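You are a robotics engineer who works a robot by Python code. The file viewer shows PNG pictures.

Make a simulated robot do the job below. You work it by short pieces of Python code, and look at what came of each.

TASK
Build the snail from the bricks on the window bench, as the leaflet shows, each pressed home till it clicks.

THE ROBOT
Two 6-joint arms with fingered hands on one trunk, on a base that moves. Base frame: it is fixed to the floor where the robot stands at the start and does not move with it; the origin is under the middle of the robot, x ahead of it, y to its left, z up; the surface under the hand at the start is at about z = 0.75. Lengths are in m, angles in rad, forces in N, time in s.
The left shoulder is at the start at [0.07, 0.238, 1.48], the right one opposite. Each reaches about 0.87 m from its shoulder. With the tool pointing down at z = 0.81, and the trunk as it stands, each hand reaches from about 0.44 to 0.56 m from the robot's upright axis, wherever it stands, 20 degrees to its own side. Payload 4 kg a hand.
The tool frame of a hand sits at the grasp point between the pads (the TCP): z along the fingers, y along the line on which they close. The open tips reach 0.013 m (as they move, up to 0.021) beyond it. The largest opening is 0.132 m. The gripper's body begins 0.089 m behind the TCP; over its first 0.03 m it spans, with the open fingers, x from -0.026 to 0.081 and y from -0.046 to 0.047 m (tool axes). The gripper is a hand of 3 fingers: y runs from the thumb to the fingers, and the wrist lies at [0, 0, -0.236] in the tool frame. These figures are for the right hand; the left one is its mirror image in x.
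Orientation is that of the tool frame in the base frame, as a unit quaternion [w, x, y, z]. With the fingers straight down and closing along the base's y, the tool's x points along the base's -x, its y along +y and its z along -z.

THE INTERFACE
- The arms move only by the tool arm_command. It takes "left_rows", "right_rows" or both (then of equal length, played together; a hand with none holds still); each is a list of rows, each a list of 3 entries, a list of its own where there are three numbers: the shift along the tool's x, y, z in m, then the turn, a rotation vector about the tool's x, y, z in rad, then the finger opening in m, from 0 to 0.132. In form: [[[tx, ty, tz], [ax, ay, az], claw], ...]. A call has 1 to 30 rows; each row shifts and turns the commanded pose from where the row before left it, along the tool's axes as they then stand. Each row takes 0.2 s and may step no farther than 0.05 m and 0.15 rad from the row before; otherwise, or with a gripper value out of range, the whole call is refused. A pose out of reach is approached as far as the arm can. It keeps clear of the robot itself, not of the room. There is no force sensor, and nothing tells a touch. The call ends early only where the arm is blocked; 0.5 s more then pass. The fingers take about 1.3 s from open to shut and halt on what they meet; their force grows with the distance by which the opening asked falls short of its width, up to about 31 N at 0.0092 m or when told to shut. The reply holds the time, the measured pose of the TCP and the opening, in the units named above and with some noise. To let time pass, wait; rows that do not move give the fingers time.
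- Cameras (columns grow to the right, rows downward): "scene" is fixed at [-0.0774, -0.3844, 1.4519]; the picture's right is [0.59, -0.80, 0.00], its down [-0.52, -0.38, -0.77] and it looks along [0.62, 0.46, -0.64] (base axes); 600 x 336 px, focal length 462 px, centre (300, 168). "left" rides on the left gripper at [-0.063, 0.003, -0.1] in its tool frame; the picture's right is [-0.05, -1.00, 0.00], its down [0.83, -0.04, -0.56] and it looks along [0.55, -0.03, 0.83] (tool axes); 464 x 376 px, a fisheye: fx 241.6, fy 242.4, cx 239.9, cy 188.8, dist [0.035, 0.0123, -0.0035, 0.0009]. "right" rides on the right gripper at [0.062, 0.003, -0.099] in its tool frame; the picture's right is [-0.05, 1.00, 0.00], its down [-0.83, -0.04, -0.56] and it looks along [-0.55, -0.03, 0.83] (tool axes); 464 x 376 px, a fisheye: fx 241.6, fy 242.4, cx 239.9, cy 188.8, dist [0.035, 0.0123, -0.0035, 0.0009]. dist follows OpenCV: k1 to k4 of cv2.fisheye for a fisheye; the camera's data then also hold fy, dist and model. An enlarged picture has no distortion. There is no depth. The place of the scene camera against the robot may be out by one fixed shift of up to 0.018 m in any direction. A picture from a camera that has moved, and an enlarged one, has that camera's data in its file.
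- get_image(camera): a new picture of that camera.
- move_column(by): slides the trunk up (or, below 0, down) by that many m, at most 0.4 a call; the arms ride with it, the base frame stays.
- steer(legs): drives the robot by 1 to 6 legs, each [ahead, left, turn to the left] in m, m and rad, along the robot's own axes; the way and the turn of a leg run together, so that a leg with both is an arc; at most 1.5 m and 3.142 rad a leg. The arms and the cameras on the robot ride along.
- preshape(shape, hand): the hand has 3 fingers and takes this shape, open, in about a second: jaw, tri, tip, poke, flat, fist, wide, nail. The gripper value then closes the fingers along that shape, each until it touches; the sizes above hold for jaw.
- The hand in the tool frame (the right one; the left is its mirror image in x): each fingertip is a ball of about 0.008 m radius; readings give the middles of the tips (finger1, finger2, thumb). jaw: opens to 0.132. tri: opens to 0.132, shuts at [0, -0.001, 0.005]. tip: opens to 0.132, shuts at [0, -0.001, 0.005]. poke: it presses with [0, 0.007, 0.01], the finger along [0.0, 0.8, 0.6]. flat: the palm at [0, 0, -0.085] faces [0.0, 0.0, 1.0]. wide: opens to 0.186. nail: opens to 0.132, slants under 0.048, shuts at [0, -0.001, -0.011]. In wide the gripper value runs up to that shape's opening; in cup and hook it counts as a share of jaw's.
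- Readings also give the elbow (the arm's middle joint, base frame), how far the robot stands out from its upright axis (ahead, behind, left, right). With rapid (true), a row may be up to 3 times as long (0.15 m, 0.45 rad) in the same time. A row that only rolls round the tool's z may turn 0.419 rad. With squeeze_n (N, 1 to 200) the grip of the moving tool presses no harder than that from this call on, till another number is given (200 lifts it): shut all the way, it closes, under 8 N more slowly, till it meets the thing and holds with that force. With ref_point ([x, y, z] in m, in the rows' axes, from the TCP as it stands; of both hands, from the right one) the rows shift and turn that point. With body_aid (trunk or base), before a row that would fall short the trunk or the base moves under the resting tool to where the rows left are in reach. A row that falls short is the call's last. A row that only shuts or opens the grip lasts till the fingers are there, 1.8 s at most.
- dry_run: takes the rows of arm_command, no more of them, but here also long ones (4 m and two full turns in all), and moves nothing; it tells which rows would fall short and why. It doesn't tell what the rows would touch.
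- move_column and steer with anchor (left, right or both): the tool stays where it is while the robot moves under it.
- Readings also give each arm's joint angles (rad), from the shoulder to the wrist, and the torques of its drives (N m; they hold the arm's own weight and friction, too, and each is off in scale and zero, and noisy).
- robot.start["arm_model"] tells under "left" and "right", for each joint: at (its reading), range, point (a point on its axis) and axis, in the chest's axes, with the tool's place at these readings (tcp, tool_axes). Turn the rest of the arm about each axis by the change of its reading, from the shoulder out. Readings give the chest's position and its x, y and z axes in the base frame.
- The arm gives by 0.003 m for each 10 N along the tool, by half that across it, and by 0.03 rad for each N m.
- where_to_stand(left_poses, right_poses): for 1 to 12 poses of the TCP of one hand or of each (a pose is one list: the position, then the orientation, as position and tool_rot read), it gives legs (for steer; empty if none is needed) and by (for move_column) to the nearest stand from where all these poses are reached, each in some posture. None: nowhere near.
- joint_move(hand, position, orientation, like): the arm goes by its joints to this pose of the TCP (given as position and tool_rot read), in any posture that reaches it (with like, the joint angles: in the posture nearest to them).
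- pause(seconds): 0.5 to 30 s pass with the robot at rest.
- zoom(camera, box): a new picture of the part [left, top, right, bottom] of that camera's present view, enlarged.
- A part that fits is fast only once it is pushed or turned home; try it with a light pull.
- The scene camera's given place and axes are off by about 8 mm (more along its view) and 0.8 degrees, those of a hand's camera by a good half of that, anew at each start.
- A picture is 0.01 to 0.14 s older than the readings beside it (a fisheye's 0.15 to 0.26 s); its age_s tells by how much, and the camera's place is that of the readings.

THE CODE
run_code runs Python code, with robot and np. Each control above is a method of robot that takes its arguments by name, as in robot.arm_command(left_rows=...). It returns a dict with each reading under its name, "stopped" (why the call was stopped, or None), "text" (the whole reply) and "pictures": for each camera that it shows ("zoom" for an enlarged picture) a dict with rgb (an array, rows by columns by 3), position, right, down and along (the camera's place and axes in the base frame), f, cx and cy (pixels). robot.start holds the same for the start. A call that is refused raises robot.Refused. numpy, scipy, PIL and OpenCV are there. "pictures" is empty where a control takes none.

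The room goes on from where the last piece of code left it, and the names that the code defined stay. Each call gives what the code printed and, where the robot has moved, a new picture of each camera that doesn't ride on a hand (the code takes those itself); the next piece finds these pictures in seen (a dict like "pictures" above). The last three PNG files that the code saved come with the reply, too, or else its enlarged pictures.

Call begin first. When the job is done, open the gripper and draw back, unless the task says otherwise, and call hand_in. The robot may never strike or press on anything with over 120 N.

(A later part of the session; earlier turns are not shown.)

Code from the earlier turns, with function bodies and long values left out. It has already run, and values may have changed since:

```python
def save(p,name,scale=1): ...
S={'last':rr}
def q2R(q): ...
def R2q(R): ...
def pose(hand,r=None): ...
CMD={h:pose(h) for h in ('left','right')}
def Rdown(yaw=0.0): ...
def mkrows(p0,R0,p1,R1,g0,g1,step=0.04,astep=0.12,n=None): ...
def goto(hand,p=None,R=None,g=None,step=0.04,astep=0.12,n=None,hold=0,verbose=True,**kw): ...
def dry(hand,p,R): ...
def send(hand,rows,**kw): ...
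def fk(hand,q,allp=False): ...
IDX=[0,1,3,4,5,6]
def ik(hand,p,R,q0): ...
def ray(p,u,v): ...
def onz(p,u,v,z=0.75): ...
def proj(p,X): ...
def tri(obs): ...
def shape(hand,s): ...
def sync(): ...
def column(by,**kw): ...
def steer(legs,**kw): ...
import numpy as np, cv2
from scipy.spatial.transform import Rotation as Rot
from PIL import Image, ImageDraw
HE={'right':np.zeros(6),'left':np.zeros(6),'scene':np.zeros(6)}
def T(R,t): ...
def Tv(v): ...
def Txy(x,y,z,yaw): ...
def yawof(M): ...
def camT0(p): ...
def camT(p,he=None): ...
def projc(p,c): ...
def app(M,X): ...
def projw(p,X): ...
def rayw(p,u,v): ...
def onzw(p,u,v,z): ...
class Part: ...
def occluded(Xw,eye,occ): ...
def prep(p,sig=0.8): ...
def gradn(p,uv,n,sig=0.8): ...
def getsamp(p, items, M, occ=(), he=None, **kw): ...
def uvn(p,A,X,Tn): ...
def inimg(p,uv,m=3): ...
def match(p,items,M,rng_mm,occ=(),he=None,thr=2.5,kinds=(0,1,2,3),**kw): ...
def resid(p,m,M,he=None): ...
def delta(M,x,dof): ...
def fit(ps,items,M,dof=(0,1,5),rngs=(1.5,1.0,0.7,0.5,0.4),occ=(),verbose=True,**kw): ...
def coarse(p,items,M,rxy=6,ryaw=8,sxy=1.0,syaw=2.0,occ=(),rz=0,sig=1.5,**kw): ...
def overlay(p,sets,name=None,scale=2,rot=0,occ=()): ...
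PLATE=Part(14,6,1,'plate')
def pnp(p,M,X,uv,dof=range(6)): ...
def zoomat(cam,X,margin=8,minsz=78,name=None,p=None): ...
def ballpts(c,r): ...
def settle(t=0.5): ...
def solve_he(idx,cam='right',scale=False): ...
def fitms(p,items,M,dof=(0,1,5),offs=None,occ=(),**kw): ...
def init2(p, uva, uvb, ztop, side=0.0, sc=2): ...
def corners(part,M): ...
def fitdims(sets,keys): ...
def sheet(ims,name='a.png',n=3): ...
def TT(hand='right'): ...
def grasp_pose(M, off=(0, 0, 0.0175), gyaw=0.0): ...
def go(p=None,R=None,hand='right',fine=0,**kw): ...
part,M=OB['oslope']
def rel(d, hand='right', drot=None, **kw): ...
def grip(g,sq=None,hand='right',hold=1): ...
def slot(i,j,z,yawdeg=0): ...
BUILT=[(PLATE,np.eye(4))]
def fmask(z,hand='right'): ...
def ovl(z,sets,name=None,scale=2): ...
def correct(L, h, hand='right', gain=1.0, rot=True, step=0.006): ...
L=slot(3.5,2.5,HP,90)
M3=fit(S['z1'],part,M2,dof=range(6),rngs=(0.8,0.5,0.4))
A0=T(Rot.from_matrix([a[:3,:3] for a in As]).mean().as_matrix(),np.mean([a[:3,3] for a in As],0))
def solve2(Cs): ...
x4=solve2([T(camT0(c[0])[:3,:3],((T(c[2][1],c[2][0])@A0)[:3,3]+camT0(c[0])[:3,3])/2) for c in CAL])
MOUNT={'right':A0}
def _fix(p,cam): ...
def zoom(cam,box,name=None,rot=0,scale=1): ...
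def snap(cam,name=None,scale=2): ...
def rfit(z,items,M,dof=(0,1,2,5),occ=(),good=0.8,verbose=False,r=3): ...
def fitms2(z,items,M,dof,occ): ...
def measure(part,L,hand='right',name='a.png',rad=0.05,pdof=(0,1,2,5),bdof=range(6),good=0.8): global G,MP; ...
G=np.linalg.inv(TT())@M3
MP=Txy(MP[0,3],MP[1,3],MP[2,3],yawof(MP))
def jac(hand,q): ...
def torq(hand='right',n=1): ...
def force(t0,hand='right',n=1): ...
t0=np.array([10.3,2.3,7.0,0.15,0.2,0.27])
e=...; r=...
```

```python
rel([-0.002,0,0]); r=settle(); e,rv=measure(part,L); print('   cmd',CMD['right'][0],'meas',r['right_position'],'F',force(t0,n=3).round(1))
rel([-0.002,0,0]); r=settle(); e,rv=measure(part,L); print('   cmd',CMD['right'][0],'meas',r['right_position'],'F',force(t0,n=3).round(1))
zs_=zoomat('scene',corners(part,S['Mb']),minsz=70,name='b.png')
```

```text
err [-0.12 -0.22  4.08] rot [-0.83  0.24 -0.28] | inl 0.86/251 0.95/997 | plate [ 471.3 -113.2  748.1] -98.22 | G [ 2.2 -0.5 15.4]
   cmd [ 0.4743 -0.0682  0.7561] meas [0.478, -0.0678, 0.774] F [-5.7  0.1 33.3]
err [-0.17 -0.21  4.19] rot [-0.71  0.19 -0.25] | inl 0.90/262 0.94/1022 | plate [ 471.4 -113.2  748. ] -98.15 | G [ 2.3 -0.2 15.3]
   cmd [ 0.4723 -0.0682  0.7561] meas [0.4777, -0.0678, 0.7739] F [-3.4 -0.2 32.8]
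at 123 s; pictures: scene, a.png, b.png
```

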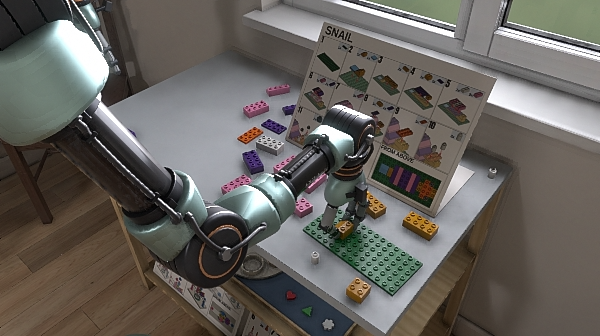

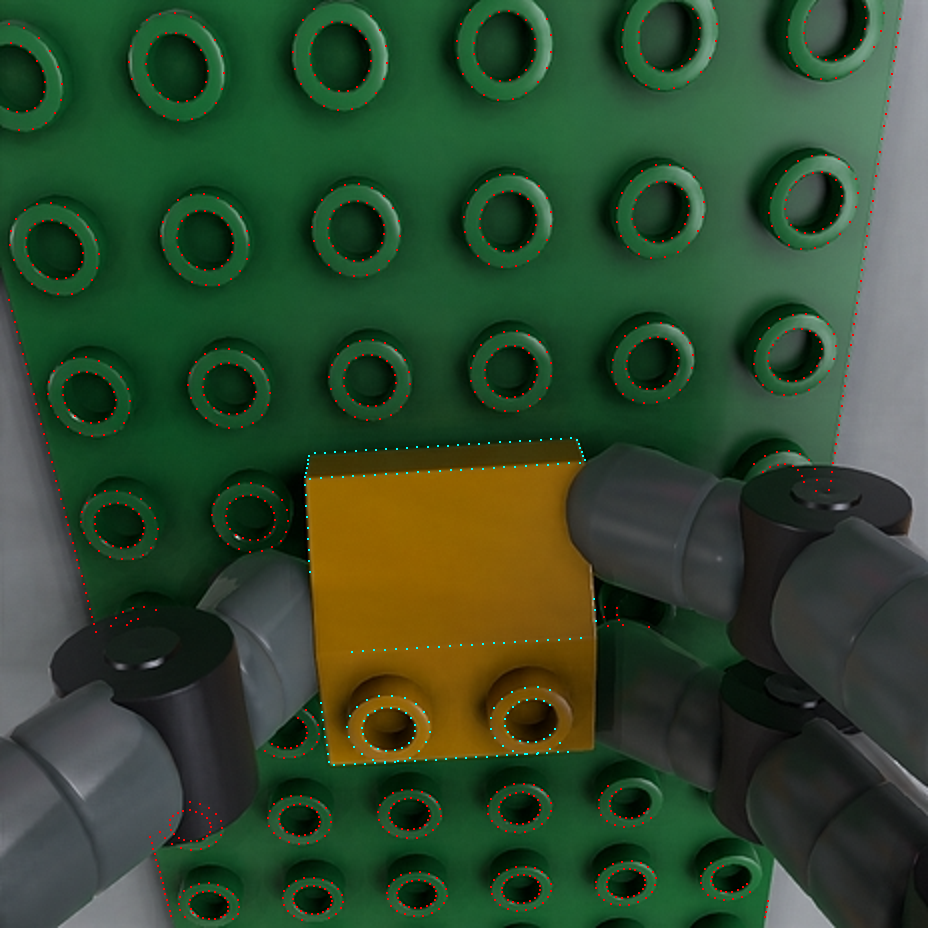

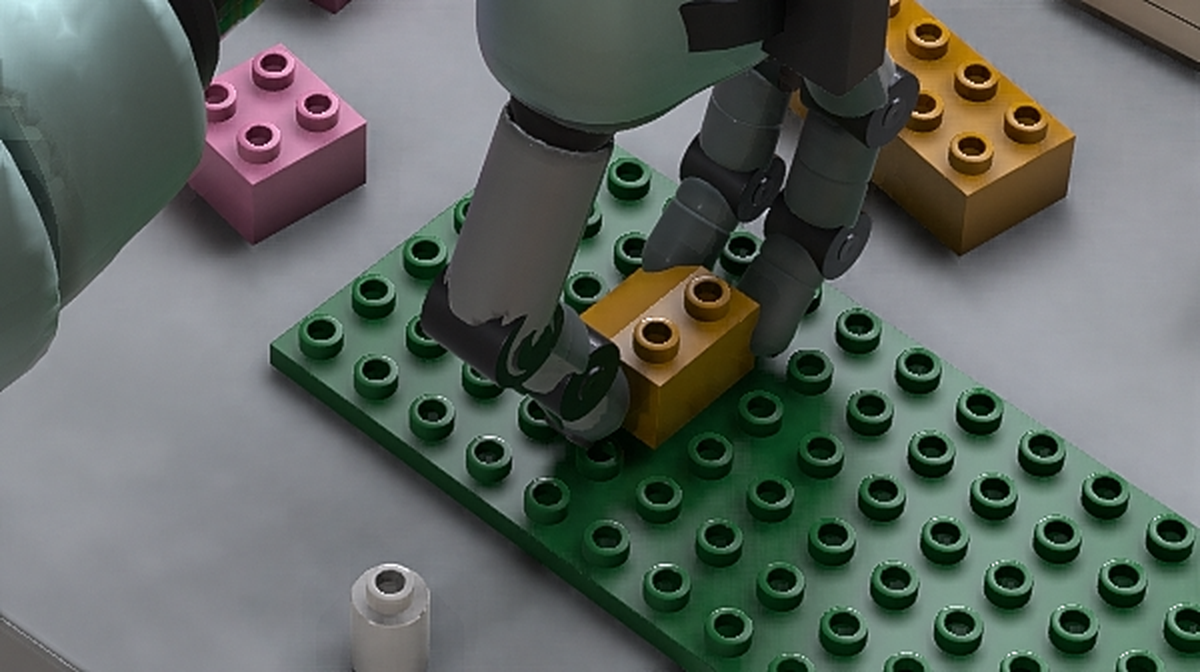

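```python
grip(0.0,31,hold=0)
for k in range(4):
    rel([-0.0008,0,-0.003]); r=settle(); e,rv=measure(part,L); print('   cmd z',round(CMD['right'][0][2]*1000,1),'meas',r['right_position'][2],r['right_joint torques'],'F',force(t0).round(1))
    if e[2]<0.0008 or S['bad']: break
```

```text
grip 0.0303 [[11.4, 21.0, 5.0], [-11.7, 20.9, 4.1], [0.2, -20.9, 2.0]]
err [-0.14 -0.32  4.07] rot [-0.77  0.18 -0.28] | inl 0.87/258 0.95/1030 | plate [ 471.9 -113.7  747.8] -98.15 | G [ 2.2  0.1 15.1]
   cmd z 753.1 meas 0.7733 [-3.62, -0.08, -0.93, -4.37, 0.2, 0.93, 0.25] F [-3.7  0.4 38.9]
err [-0.1  -0.31  3.94] rot [-0.63  0.08 -0.18] | inl 0.86/258 0.95/1019 | plate [ 471.9 -113.7  747.8] -98.24 | G [ 2.2  0.1 15. ]
   cmd z 750.1 meas 0.7731 [-5.79, -1.93, -1.0, -5.51, 0.7, 1.1, 0.28] F [-4.5 -1.7 44.2]
err [-0.11 -0.34  4.  ] rot [-0.59  0.11 -0.17] | inl 0.86/257 0.94/1015 | plate [ 472.  -113.7  747.8] -98.25 | G [ 2.2  0.4 14.8]
   cmd z 747.1 meas 0.773 [-7.76, -1.4, -0.68, -7.57, 0.35, 0.93, 0.26] F [-4.1 -0.1 49.4]
err [-0.09 -0.38  4.  ] rot [-0.67 -0.08 -0.26] | inl 0.86/252 0.95/1033 | plate [ 472.  -114.3  747. ] -98.27 | G [ 2.2  0.7 14.5]
   cmd z 744.1 meas 0.7719 [-9.76, -2.88, -0.93, -8.58, 0.68, 0.79, 0.22] F [-3.7 -1.7 53.1]
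at 127 s; pictures: scene, a.png
```

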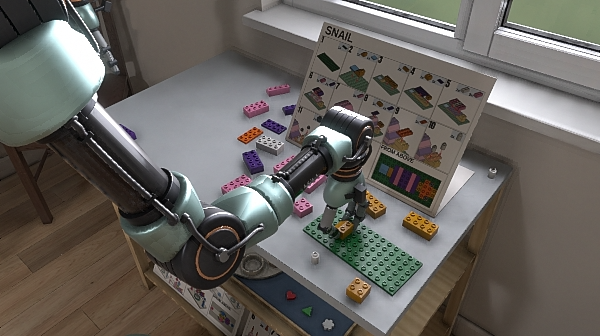

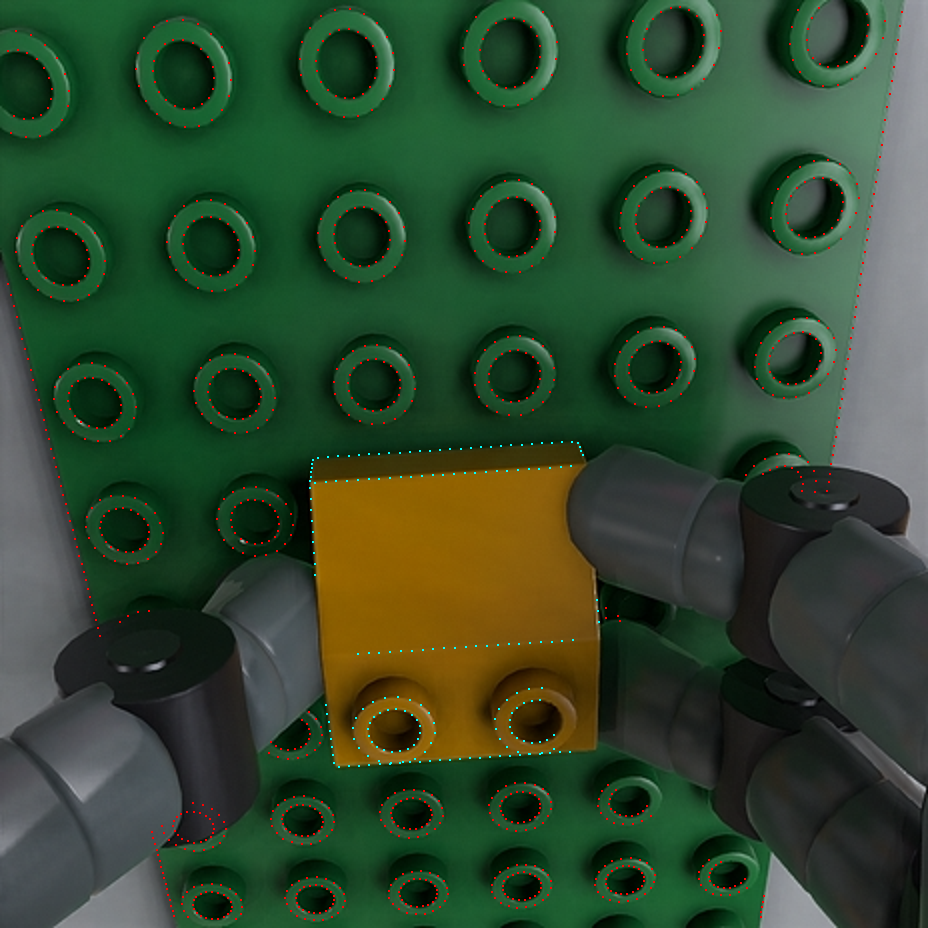

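```python
p0,_=CMD['right']
rel([0.4765-p0[0],0,0.7705-p0[2]],step=0.006); r=settle(); e,rv=measure(part,L); print('   cmd',CMD['right'][0],'meas',r['right_position'],r['right_joint torques'],'F',force(t0).round(1))
rel([0,0,0.003]); r=settle(); e,rv=measure(part,L,pdof=range(6)); print('   cmd',CMD['right'][0],'meas',r['right_position'],r['right_joint torques'],'F',force(t0).round(1),MP[:2,2])
rel([0,0,0.003]); r=settle(); e,rv=measure(part,L,pdof=range(6)); print('   cmd',CMD['right'][0],'meas',r['right_position'],r['right_joint torques'],'F',force(t0).round(1),MP[:2,2])
zs_=zoomat('scene',corners(part,S['Mb']),minsz=70,name='b.png')
```

```text
err [-0.1  -0.17  4.32] rot [-1.09 -0.25  0.05] | inl 0.88/259 0.95/999 | plate [ 471.6 -113.2  747.9] -98.16 | G [ 2.1 -0.1 15.2]
   cmd [ 0.4765 -0.0682  0.7705] meas [0.4779, -0.0677, 0.7738] [8.0, 2.73, -0.77, 6.32, 0.16, 0.38, 0.28] F [-0.5  0.3  4. ]
err [-0.29 -0.88  5.09] rot [-1.55 -0.57  0.02] | inl 0.89/260 0.95/1024 | plate [ 471.4 -114.3  747.4] -98.33 | G [ 2.   0.  15.4]
   cmd [ 0.4765 -0.0682  0.7735] meas [0.477, -0.0685, 0.7744] [9.67, 2.75, -0.75, 6.83, 0.14, 0.17, 0.25] F [0.2 0.3 0.6] [ 0.0011 -0.0018]
err [ 0.06 -0.66  8.38] rot [-1.59 -0.58 -0.04] | inl 0.88/260 0.96/996 | plate [ 471.2 -114.4  747.4] -98.33 | G [ 2.   0.  15.4]
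   cmd [ 0.4765 -0.0682  0.7765] meas [0.477, -0.0689, 0.7776] [9.74, 2.9, -0.43, 6.84, 0.12, 0.21, 0.25] F [0.1 0.4 0.7] [ 0.0013 -0.0014]
at 131 s; pictures: scene, a.png, b.png
```

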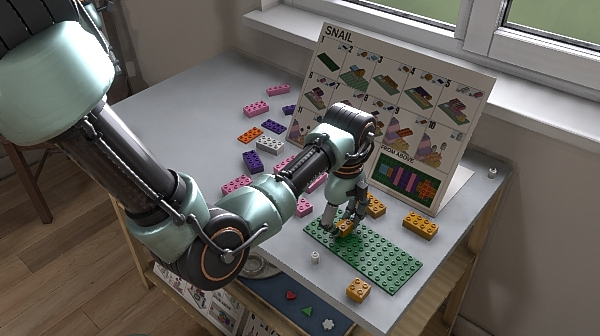

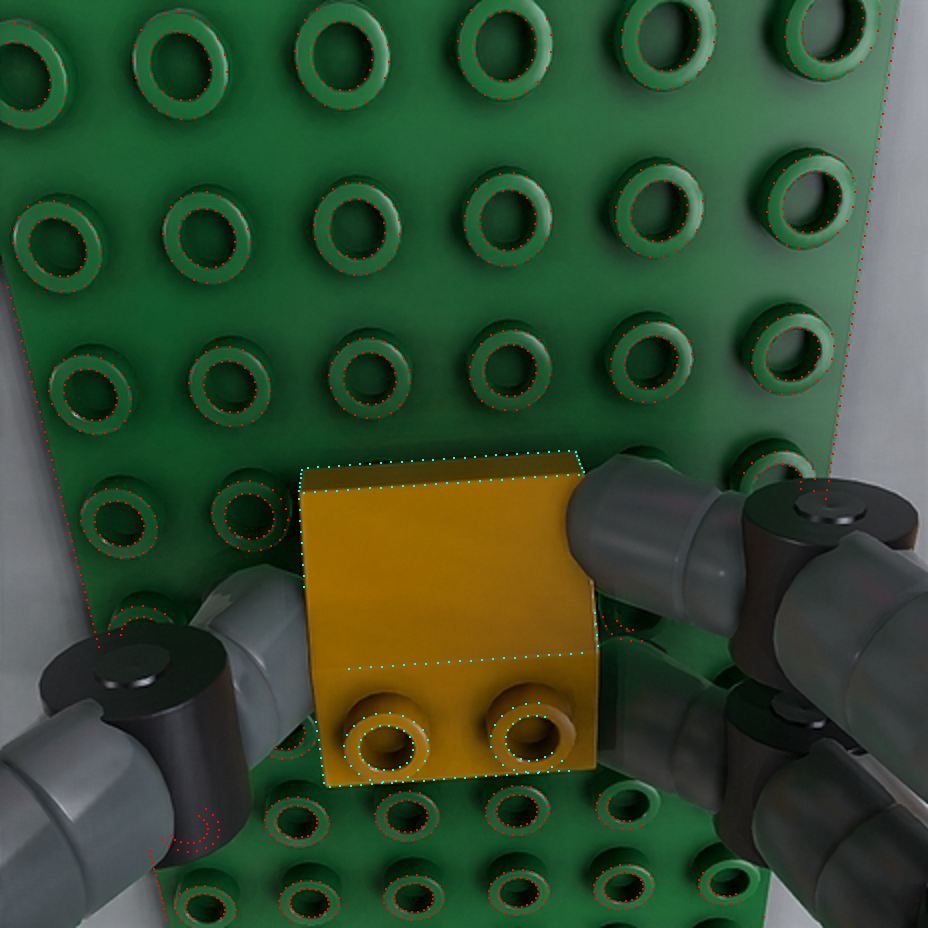

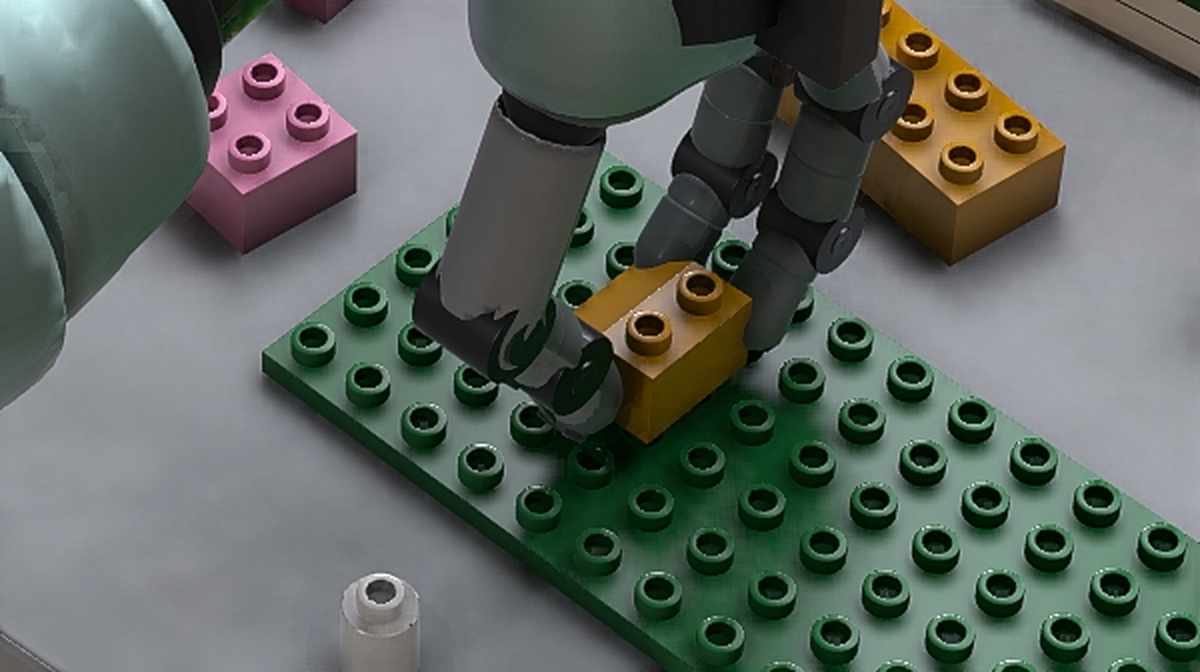

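```python
def drawtips(z,im,scale,hand='right',col=(255,0,255),r=0.008):
    dr=ImageDraw.Draw(im); A=np.linalg.inv(camT(z))@TT(hand)
    for tip in S['last'][hand+'_fingertips']:
        c=app(A,np.array(tip))[0]; d=c/np.linalg.norm(c); e1=np.cross(d,[0,1,0]); e1/=np.linalg.norm(e1); e2=np.cross(d,e1)
        an=np.linspace(0,6.28,60); Q=c+r*(np.cos(an)[:,None]*e1+np.sin(an)[:,None]*e2)
        for u,v in (projc(z,Q)+.5)*scale-.5: dr.rectangle([u-.6,v-.6,u+.6,v+.6],fill=col)
    return im
z=zoomat('right',corners(part,S['Mb']),minsz=120)
im=ovl(z,[(part,S['Mb'])]); drawtips(z,im,2).save('a.png')
# scene camera: fit the plate there, to correct its mount
zs_=zoomat('scene',corners(part,S['Mb']),minsz=90)
M1=coarse(zs_,PLATE,MP,rxy=7,ryaw=0,sxy=0.7,occ=[(part,S['Mb'])]); M1=rfit(zs_,PLATE,M1,dof=(0,1,5),occ=[(part,S['Mb'])],verbose=True,good=0.5)
ovl(zs_,[(PLATE,M1),(part,M1@np.linalg.inv(MP)@S['Mb'])],'b.png')
```

```text
fit [ 470.54 -110.18  749.37] yaw -98.27 tilt [ 0.07 -0.08] med 0.486 inl 0.20 n 2661
at 131 s; pictures: a.png, b.png
```

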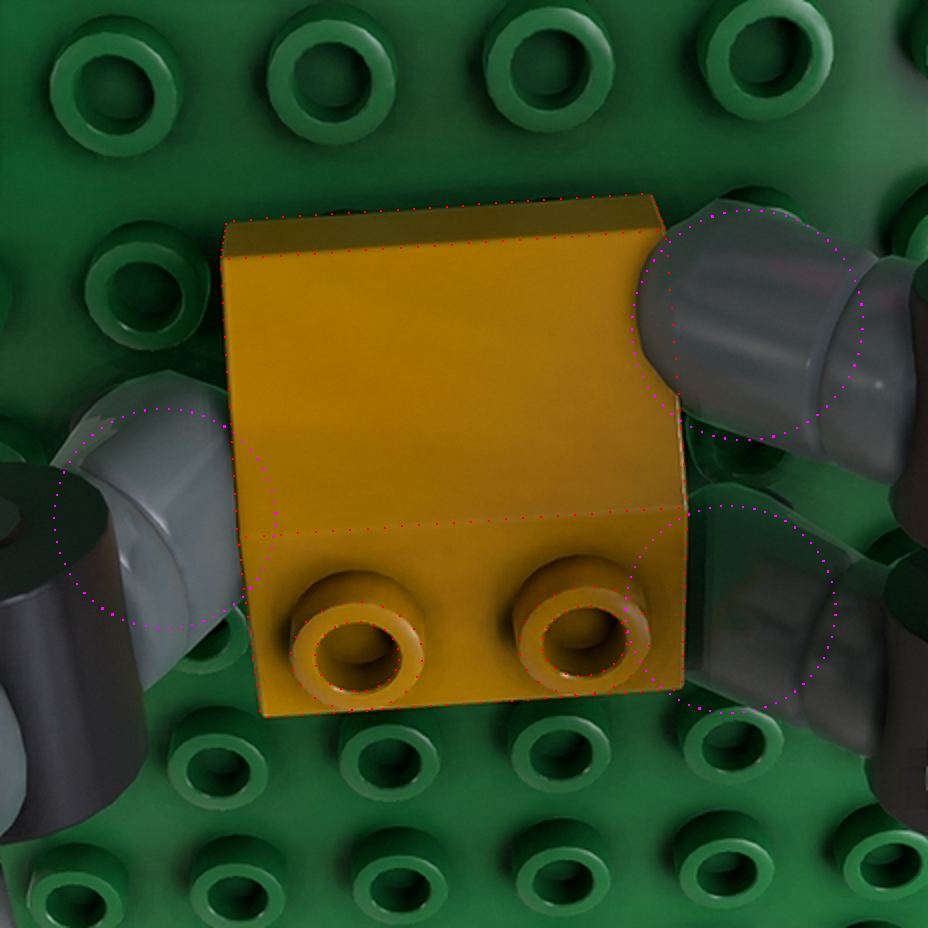

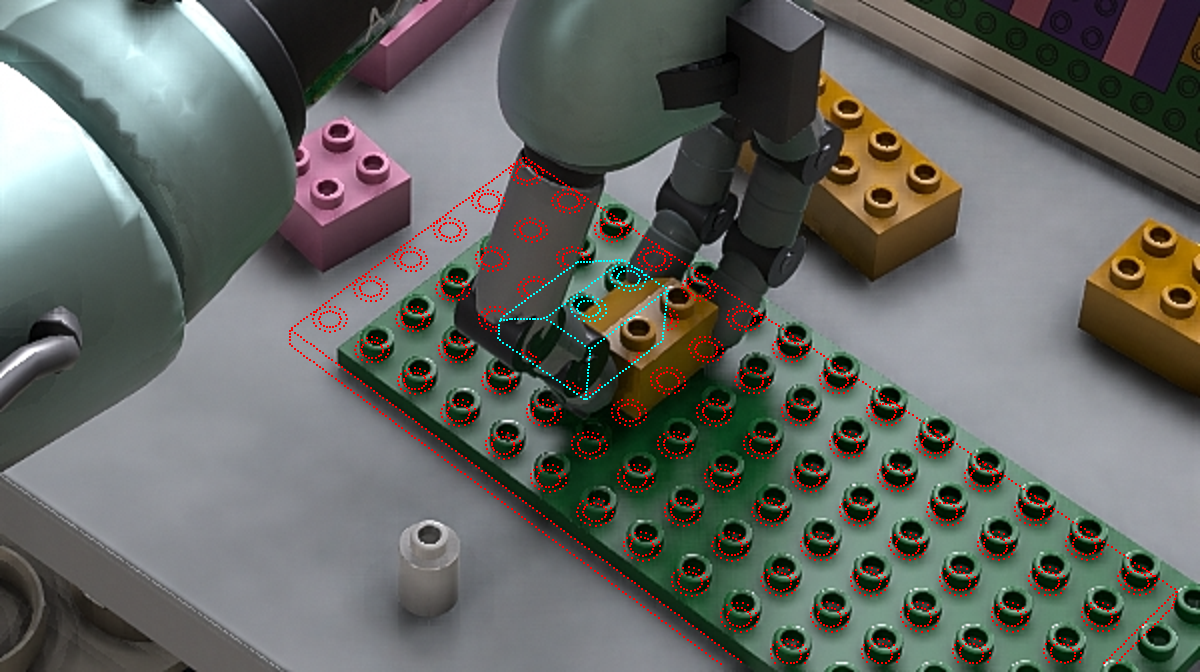

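```python
grip(0.0,12,hold=0)
e,rv=measure(part,L)
correct(L,0.0055); e,rv=measure(part,L)
for k in range(3):
    if np.linalg.norm(e[:2])<0.0004: break
    correct(L,0.005,gain=0.8,rot=False); e,rv=measure(part,L)
correct(L,0.003,gain=0.8,rot=False); e,rv=measure(part,L)
grip(0.045); settle(); e,rv=measure(part,L)
rel([0,0,0.02],step=0.007); settle(); G=np.linalg.inv(TT())@MP@L@Txy(0,0,0.004,0); e,rv=measure(part,L)
zs_=zoomat('scene',corners(part,S['Mb']),minsz=70,name='b.png')
```

```text
grip 0.0289 [[11.7, 21.4, 5.2], [-12.8, 19.9, 4.8], [-0.2, -20.8, 3.2]]
err [ 0.02 -0.66  8.13] rot [-1.89 -0.03  0.05] | inl 0.86/253 0.96/988 | plate [ 471.1 -114.3  747.4] -98.33 | G [ 2.1 -0.  15.5]
err [-0.34 -0.14  4.69] rot [ 0.79  0.05 -0.13] | inl 0.86/275 0.96/1002 | plate [ 471.9 -113.7  747.8] -98.3 | G [ 2.1 -0.1 16.4]
err [-0.36 -0.2   4.6 ] rot [ 0.45  0.07 -0.12] | inl 0.87/274 0.95/1014 | plate [ 471.8 -113.7  747.6] -98.36 | G [ 2.2 -0.1 16.2]
grip 0.0466 [[11.8, 30.2, 4.8], [-12.0, 30.9, 4.5], [0.5, -33.2, 4.0]]
err [-0.47  2.16  4.43] rot [-0.37 -0.1   0.21] | inl 0.91/324 0.96/1125 | plate [ 471.1 -113.8  747.4] -97.69 | G [ 2.9 -0.  14. ]
err [-0.54  2.14  4.78] rot [-0.21 -0.59  0.24] | inl 0.94/324 0.96/1153 | plate [ 471.9 -113.9  748. ] -97.97 | G [ 2.6 -0.6 33.3]
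at 138 s; pictures: scene, a.png, b.png
```

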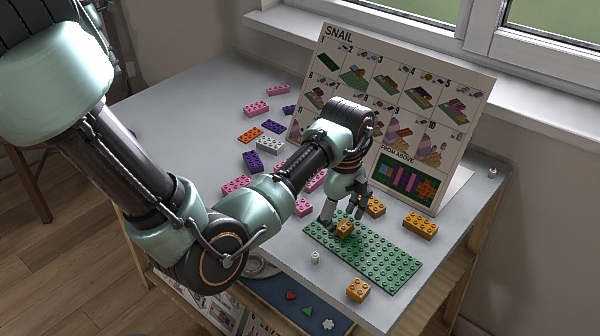

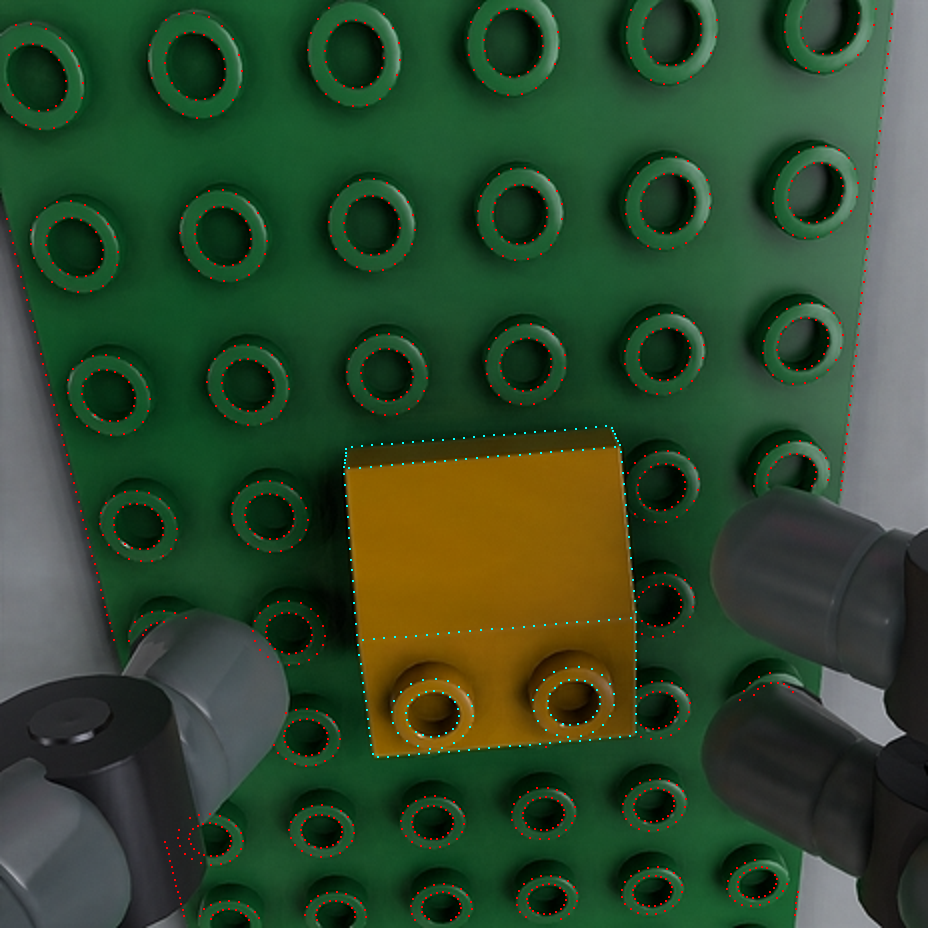

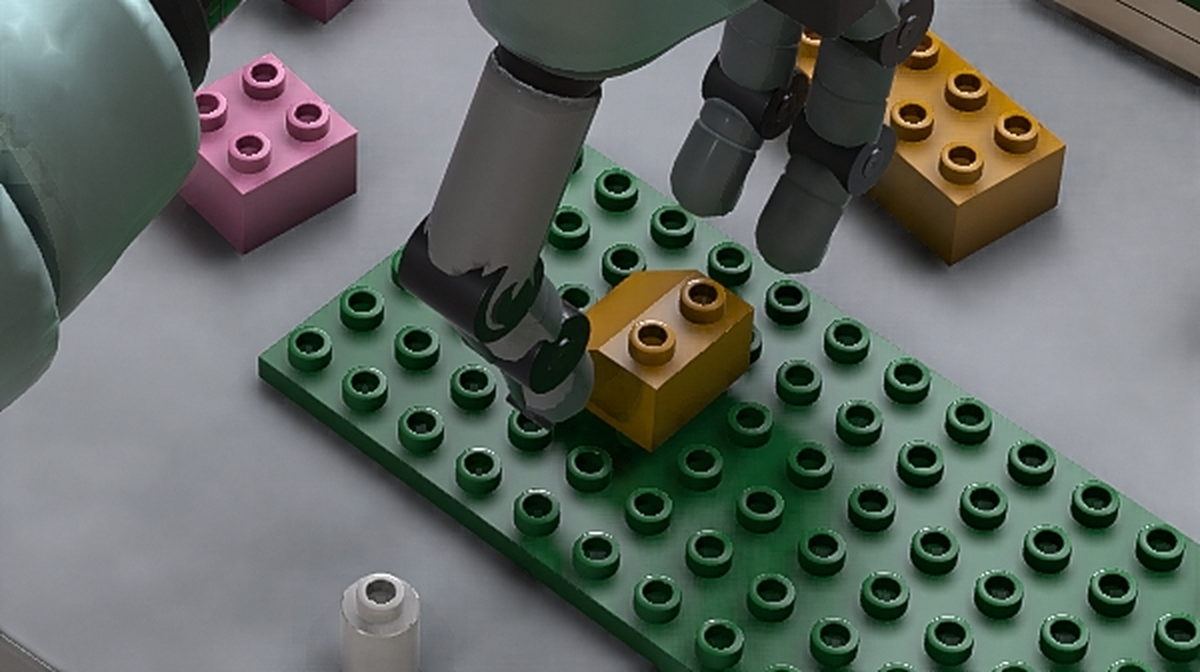

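```python
def approach(part,M,off,gyaw,hand='right',items=None,tol=0.0005,n=4,occ=(),dof=(0,1,2,5),name='a.png',step=0.008,good=0.8):
    # camera-guided move of the TCP to off (part frame); returns the part's pose
    for k in range(n+1):
        z=fmask(zoomat(hand,corners(part,M)),hand)
        M=rfit(z,part,M,dof=dof,occ=occ,good=good)
        gp,gR=grasp_pose(M,off,gyaw); Tm=TT(hand); d=gp-Tm[:3,3]; dr=Rot.from_matrix(gR@Tm[:3,:3].T).as_rotvec()
        print('  to go',np.round(d*1000,1),np.round(np.degrees(dr),1),'inl %.2f/%d'%(fit.q['inl'],fit.q['n']))
        if (np.abs(d).max()<tol and np.abs(dr).max()<0.012) or k==n: break
        rel(d if k==0 else 0.8*d,hand,drot=dr,step=step); settle()
        if S['bad']: break
    if name: ovl(z,[(part,M)],name)
    return M
M=Txy(*S['Mb'][:3,3],yawof(S['Mb']))
M=approach(part,M,(0,-0.003,0.0215),np.radians(-90),tol=0.0007)
grip(0.0,12)
G=np.linalg.inv(TT())@M
e,rv=measure(part,L)
rel([0,0,0.004]); settle(); e,rv=measure(part,L)
```

```text
to go [  0.9  -0.5 -11.8] [0.3 2.6 0.5] inl 0.94/162
  to go [ 0.4 -0.8 -0.3] [-0.2  0.   0. ] inl 0.93/162
  to go [-0.2  0.4 -0.5] [-0.2  0.   0. ] inl 0.93/162
grip 0.027 [[11.8, 21.9, 4.2], [-11.6, 23.3, 4.6], [-0.8, -21.3, 4.3]]
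err [-0.47  3.22  4.61] rot [-2.68  0.31 -1.87] | inl 0.86/283 0.97/986 | plate [ 471.6 -114.7  748.9] -97.92 | G [ 3.   0.7 22.2]
err [-0.36  2.62  6.78] rot [-6.42 -6.2  -4.58] | inl 0.92/307 0.96/995 | plate [ 470.9 -117.1  749. ] -98.1 | G [ 0.9  0.6 22.7]
at 143 s; pictures: scene, a.png
```

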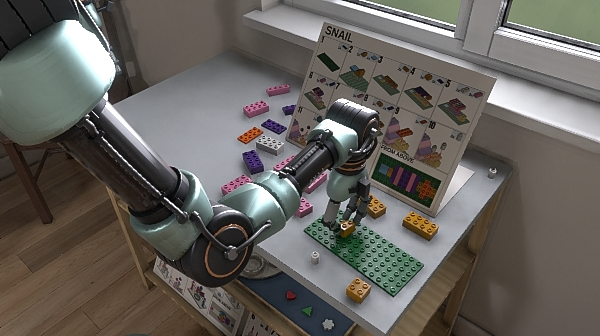

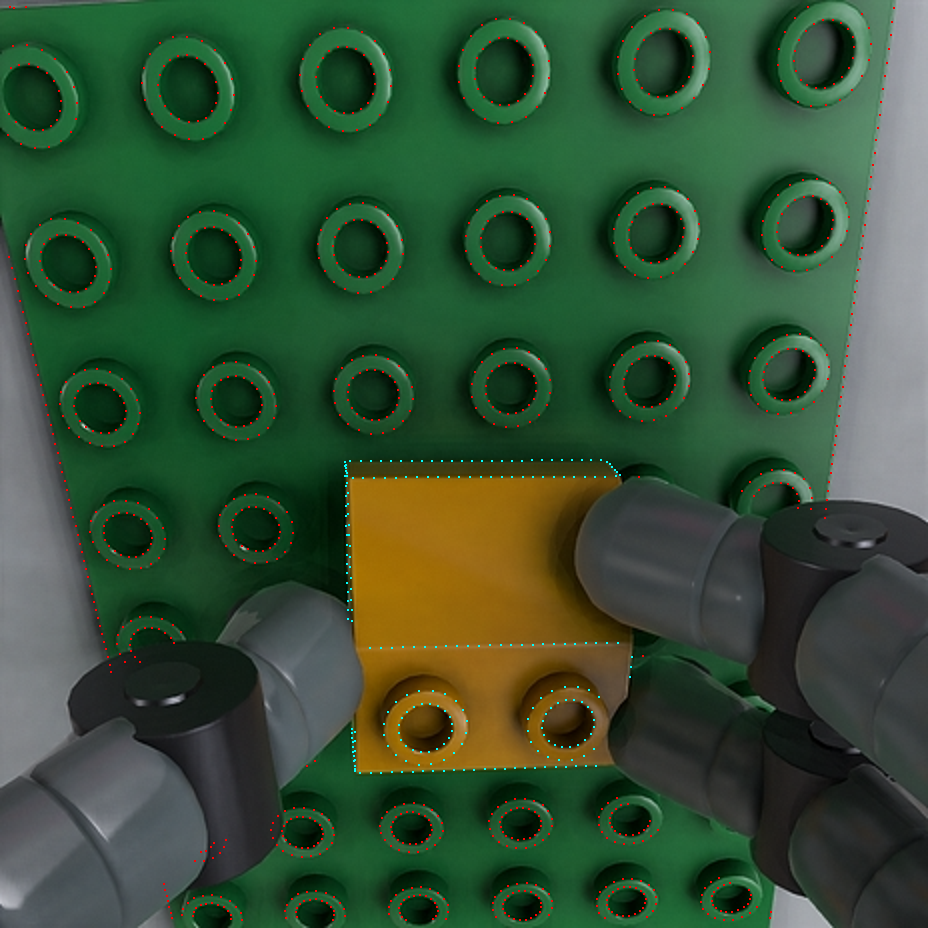

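```python
rel([0,0,-0.0015]); settle()
grip(0.045); settle(); G=np.linalg.inv(TT())@MP@L@Txy(0.002,0,0.0045,0); e,rv=measure(part,L)
M=Txy(*S['Mb'][:3,3],yawof(S['Mb']))
M=approach(part,M,(0,-0.0025,0.0188),np.radians(-90),tol=0.0006)
grip(0.0,8)
G=np.linalg.inv(TT())@M
e,rv=measure(part,L)
rel([0,0,0.003]); settle(); e,rv=measure(part,L)
```

```text
grip 0.0439 [[12.1, 30.2, 4.9], [-12.2, 29.4, 5.5], [0.9, -30.9, 3.9]]
err [-0.62  2.85  4.47] rot [-0.45 -0.19 -3.97] | inl 0.93/324 0.96/1126 | plate [ 469.9 -116.5  748.5] -98.13 | G [ 1.2  0.7 24.1]
  to go [ 0.5 -1.4 -5.3] [-0.2  0.  -4.3] inl 0.90/162
  to go [0.8 0.2 0.4] [ 0.   0.  -0.1] inl 0.90/162
  to go [ 0.5 -0.6 -1.1] [0.  0.  0.3] inl 0.90/162
  to go [-0.3 -0.7 -0.1] [ 0.1 -0.2 -0.1] inl 0.92/162
  to go [-0.6  0.4 -0.4] [ 0.1 -0.2 -0.1] inl 0.94/162
grip 0.0269 [[11.4, 21.3, 5.4], [-12.1, 19.6, 4.7], [-0.2, -23.9, 3.6]]
err [-0.62  2.18  4.51] rot [-1.33 -0.09 -5.98] | inl 0.92/277 0.93/967 | plate [ 470.9 -116.8  746.7] -98.13 | G [ 2.8 -1.5 19. ]
err [-0.14  2.18  7.62] rot [-0.63 -0.72 -5.94] | inl 0.90/278 0.93/892 | plate [ 471.4 -115.5  748.2] -98.13 | G [ 2.7 -1.5 19. ]
at 154 s; pictures: scene, a.png
```

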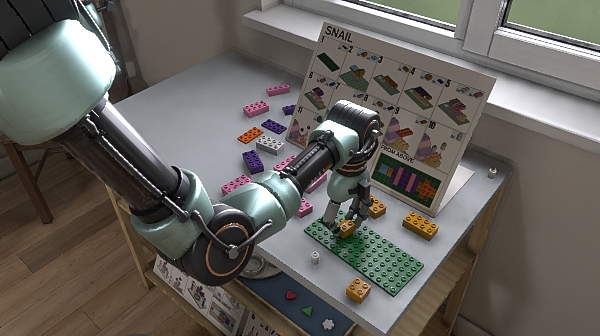

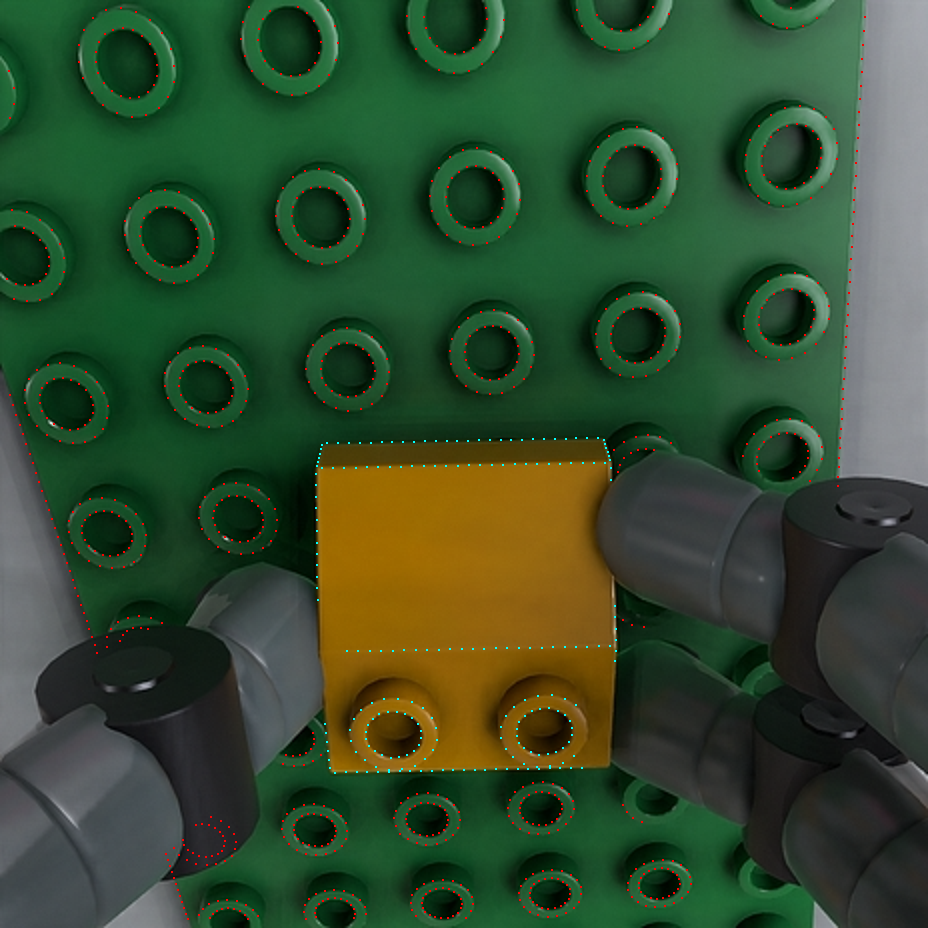

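```python
def align(part,L,h=0.0065,tol=0.0005,n=5,hand='right',**kw):
    for k in range(n):
        correct(L,h,hand,gain=1.0 if k==0 else 0.8); e,rv=measure(part,L,hand,**kw)
        if S['bad']: break
        if np.abs(e[:2]).max()<tol and np.abs(np.degrees(rv)).max()<0.8 and abs(e[2]-h)<0.002: break
    return e,rv
e,rv=align(part,L)
t0=torq(n=2)
def push(part,L,e,steps,hand='right',stop=0.0007,fmax=60,**kw):
    for dz in steps:
        d=-0.6*MP[:3,:3]@np.r_[e[:2],0]; d[2]=-dz/1000
        F=S.get('F',np.zeros(3))
        if F[2]>4: d[:2]+=np.clip(F[:2],-5,5)*0.0005
        rel(d,hand,step=0.004); r=settle(); e,rv=measure(part,L,hand,**kw); S['F']=force(t0,hand); print('     F',S['F'].round(1),'cmd-meas',((CMD[hand][0]-pose(hand)[0])*1000).round(1))
        if e[2]<stop or S['bad'] or S['F'][2]>fmax: break
    return e,rv
S['F']=np.zeros(3)
e,rv=push(part,L,e,[e[2]*1000-4,1.5,1.5,2,2,2])
```

```text
err [0.04 0.33 6.67] rot [ 0.02  0.18 -0.19] | inl 0.91/278 0.96/1052 | plate [ 471.6 -117.4  746.8] -98.18 | G [ 2.7 -1.5 18.8]
err [-0.69  0.47  4.42] rot [-0.51  0.05 -0.34] | inl 0.88/278 0.95/1030 | plate [ 471.3 -117.2  748. ] -98.19 | G [ 2.8 -1.6 18.6]
     F [-0.7  1.   0.8] cmd-meas [-2.9  0.6 -1.7]
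err [-0.21 -0.08  3.83] rot [ 0.07  0.58 -0.26] | inl 0.90/278 0.95/1039 | plate [ 472.8 -117.3  747.8] -98.08 | G [ 2.8 -1.4 18.4]
     F [0.6 0.1 3.3] cmd-meas [-3.7  0.7 -2.2]
err [-0.16 -0.07  3.61] rot [-0.02  0.93 -0.25] | inl 0.89/278 0.94/1040 | plate [ 472.8 -117.3  747.9] -98.08 | G [ 2.9 -1.5 18.3]
     F [-0.4  0.7  4.3] cmd-meas [-3.8  0.7 -3.4]
err [-0.18 -0.1   3.44] rot [ 0.14  1.18 -0.22] | inl 0.88/280 0.95/1027 | plate [ 470.7 -115.7  746.3] -98.09 | G [ 3.  -1.3 17.8]
     F [0.8 0.1 6.6] cmd-meas [-1.6 -0.7 -3.2]
err [-0.1  -0.11  3.12] rot [-0.02  1.3  -0.19] | inl 0.86/276 0.96/1056 | plate [ 470.6 -115.7  746.2] -98.17 | G [ 3.  -1.5 17.8]
     F [-1.8  0.2 10.2] cmd-meas [-1.4 -0.6 -4.8]
err [-0.17 -0.09  3.25] rot [-0.24  1.39 -0.27] | inl 0.89/279 0.95/1040 | plate [ 471.6 -116.5  747.2] -98.16 | G [ 3.1 -1.5 17.4]
     F [-2.7  1.1 14. ] cmd-meas [-3.3  0.2 -7.5]
at 161 s; pictures: scene, a.png
```

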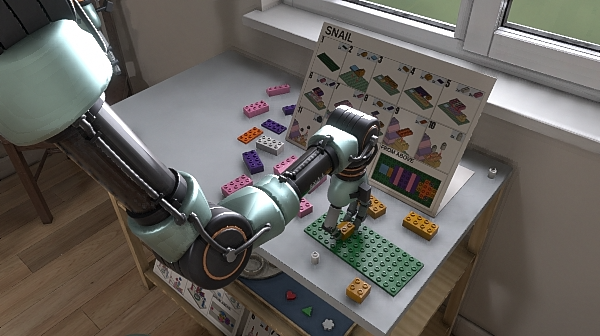

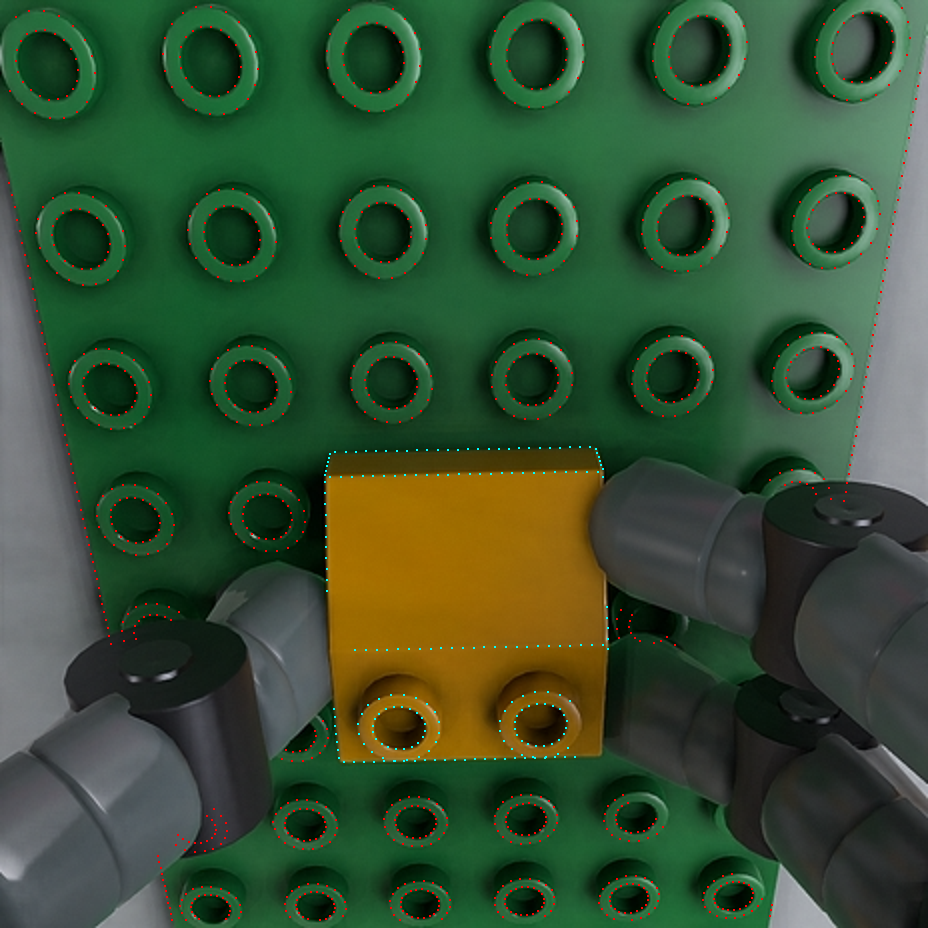

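```python
rel([0.001,0,0.0065],step=0.004); settle(); e,rv=measure(part,L); print(force(t0).round(1))
grip(0.042); settle(); e,rv=measure(part,L)
Mb=S['Mb'].copy()
rel([0,0,0.035],step=0.01); settle(); G=np.linalg.inv(TT())@Mb; e,rv=measure(part,L); Mb=S['Mb'].copy()
r=shape('right','poke'); print(r['right_fingertips'],r['right_grip_width']); settle()
p=snap('right'); im=Image.fromarray(p['rgb']).resize((928,752)); drawtips(p,im,2).save('r.png')
zs_=zoomat('scene',np.r_[corners(part,Mb),[pose('right')[0]]],minsz=80,name='b.png')
```

```text
err [-0.16 -0.07  3.18] rot [-0.43  1.44 -0.26] | inl 0.89/278 0.96/1052 | plate [ 471.7 -116.5  747.3] -98.05 | G [ 3.1 -1.3 18. ]
[-0.5  0.8  2.7]
grip 0.0425 [[12.1, 28.2, 4.9], [-12.1, 30.2, 5.2], [-0.4, -30.3, 3.5]]
err [-0.27 -0.02  3.32] rot [-0.25  1.43 -0.07] | inl 0.94/324 0.94/1159 | plate [ 471.7 -116.5  747.3] -98.17 | G [ 3.4 -1.4 17.1]
err [-0.31 -0.    3.69] rot [-0.1   1.01 -0.02] | inl 0.96/324 0.96/1187 | plate [ 472.3 -115.9  747.2] -97.98 | G [ 2.8 -0.9 51.6]
[[0.0122, 0.0154, -0.0181], [-0.012, 0.0152, -0.018], [0.0001, 0.0263, -0.0133]] 0.0001
at 168 s; pictures: scene, a.png, r.png, b.png
```

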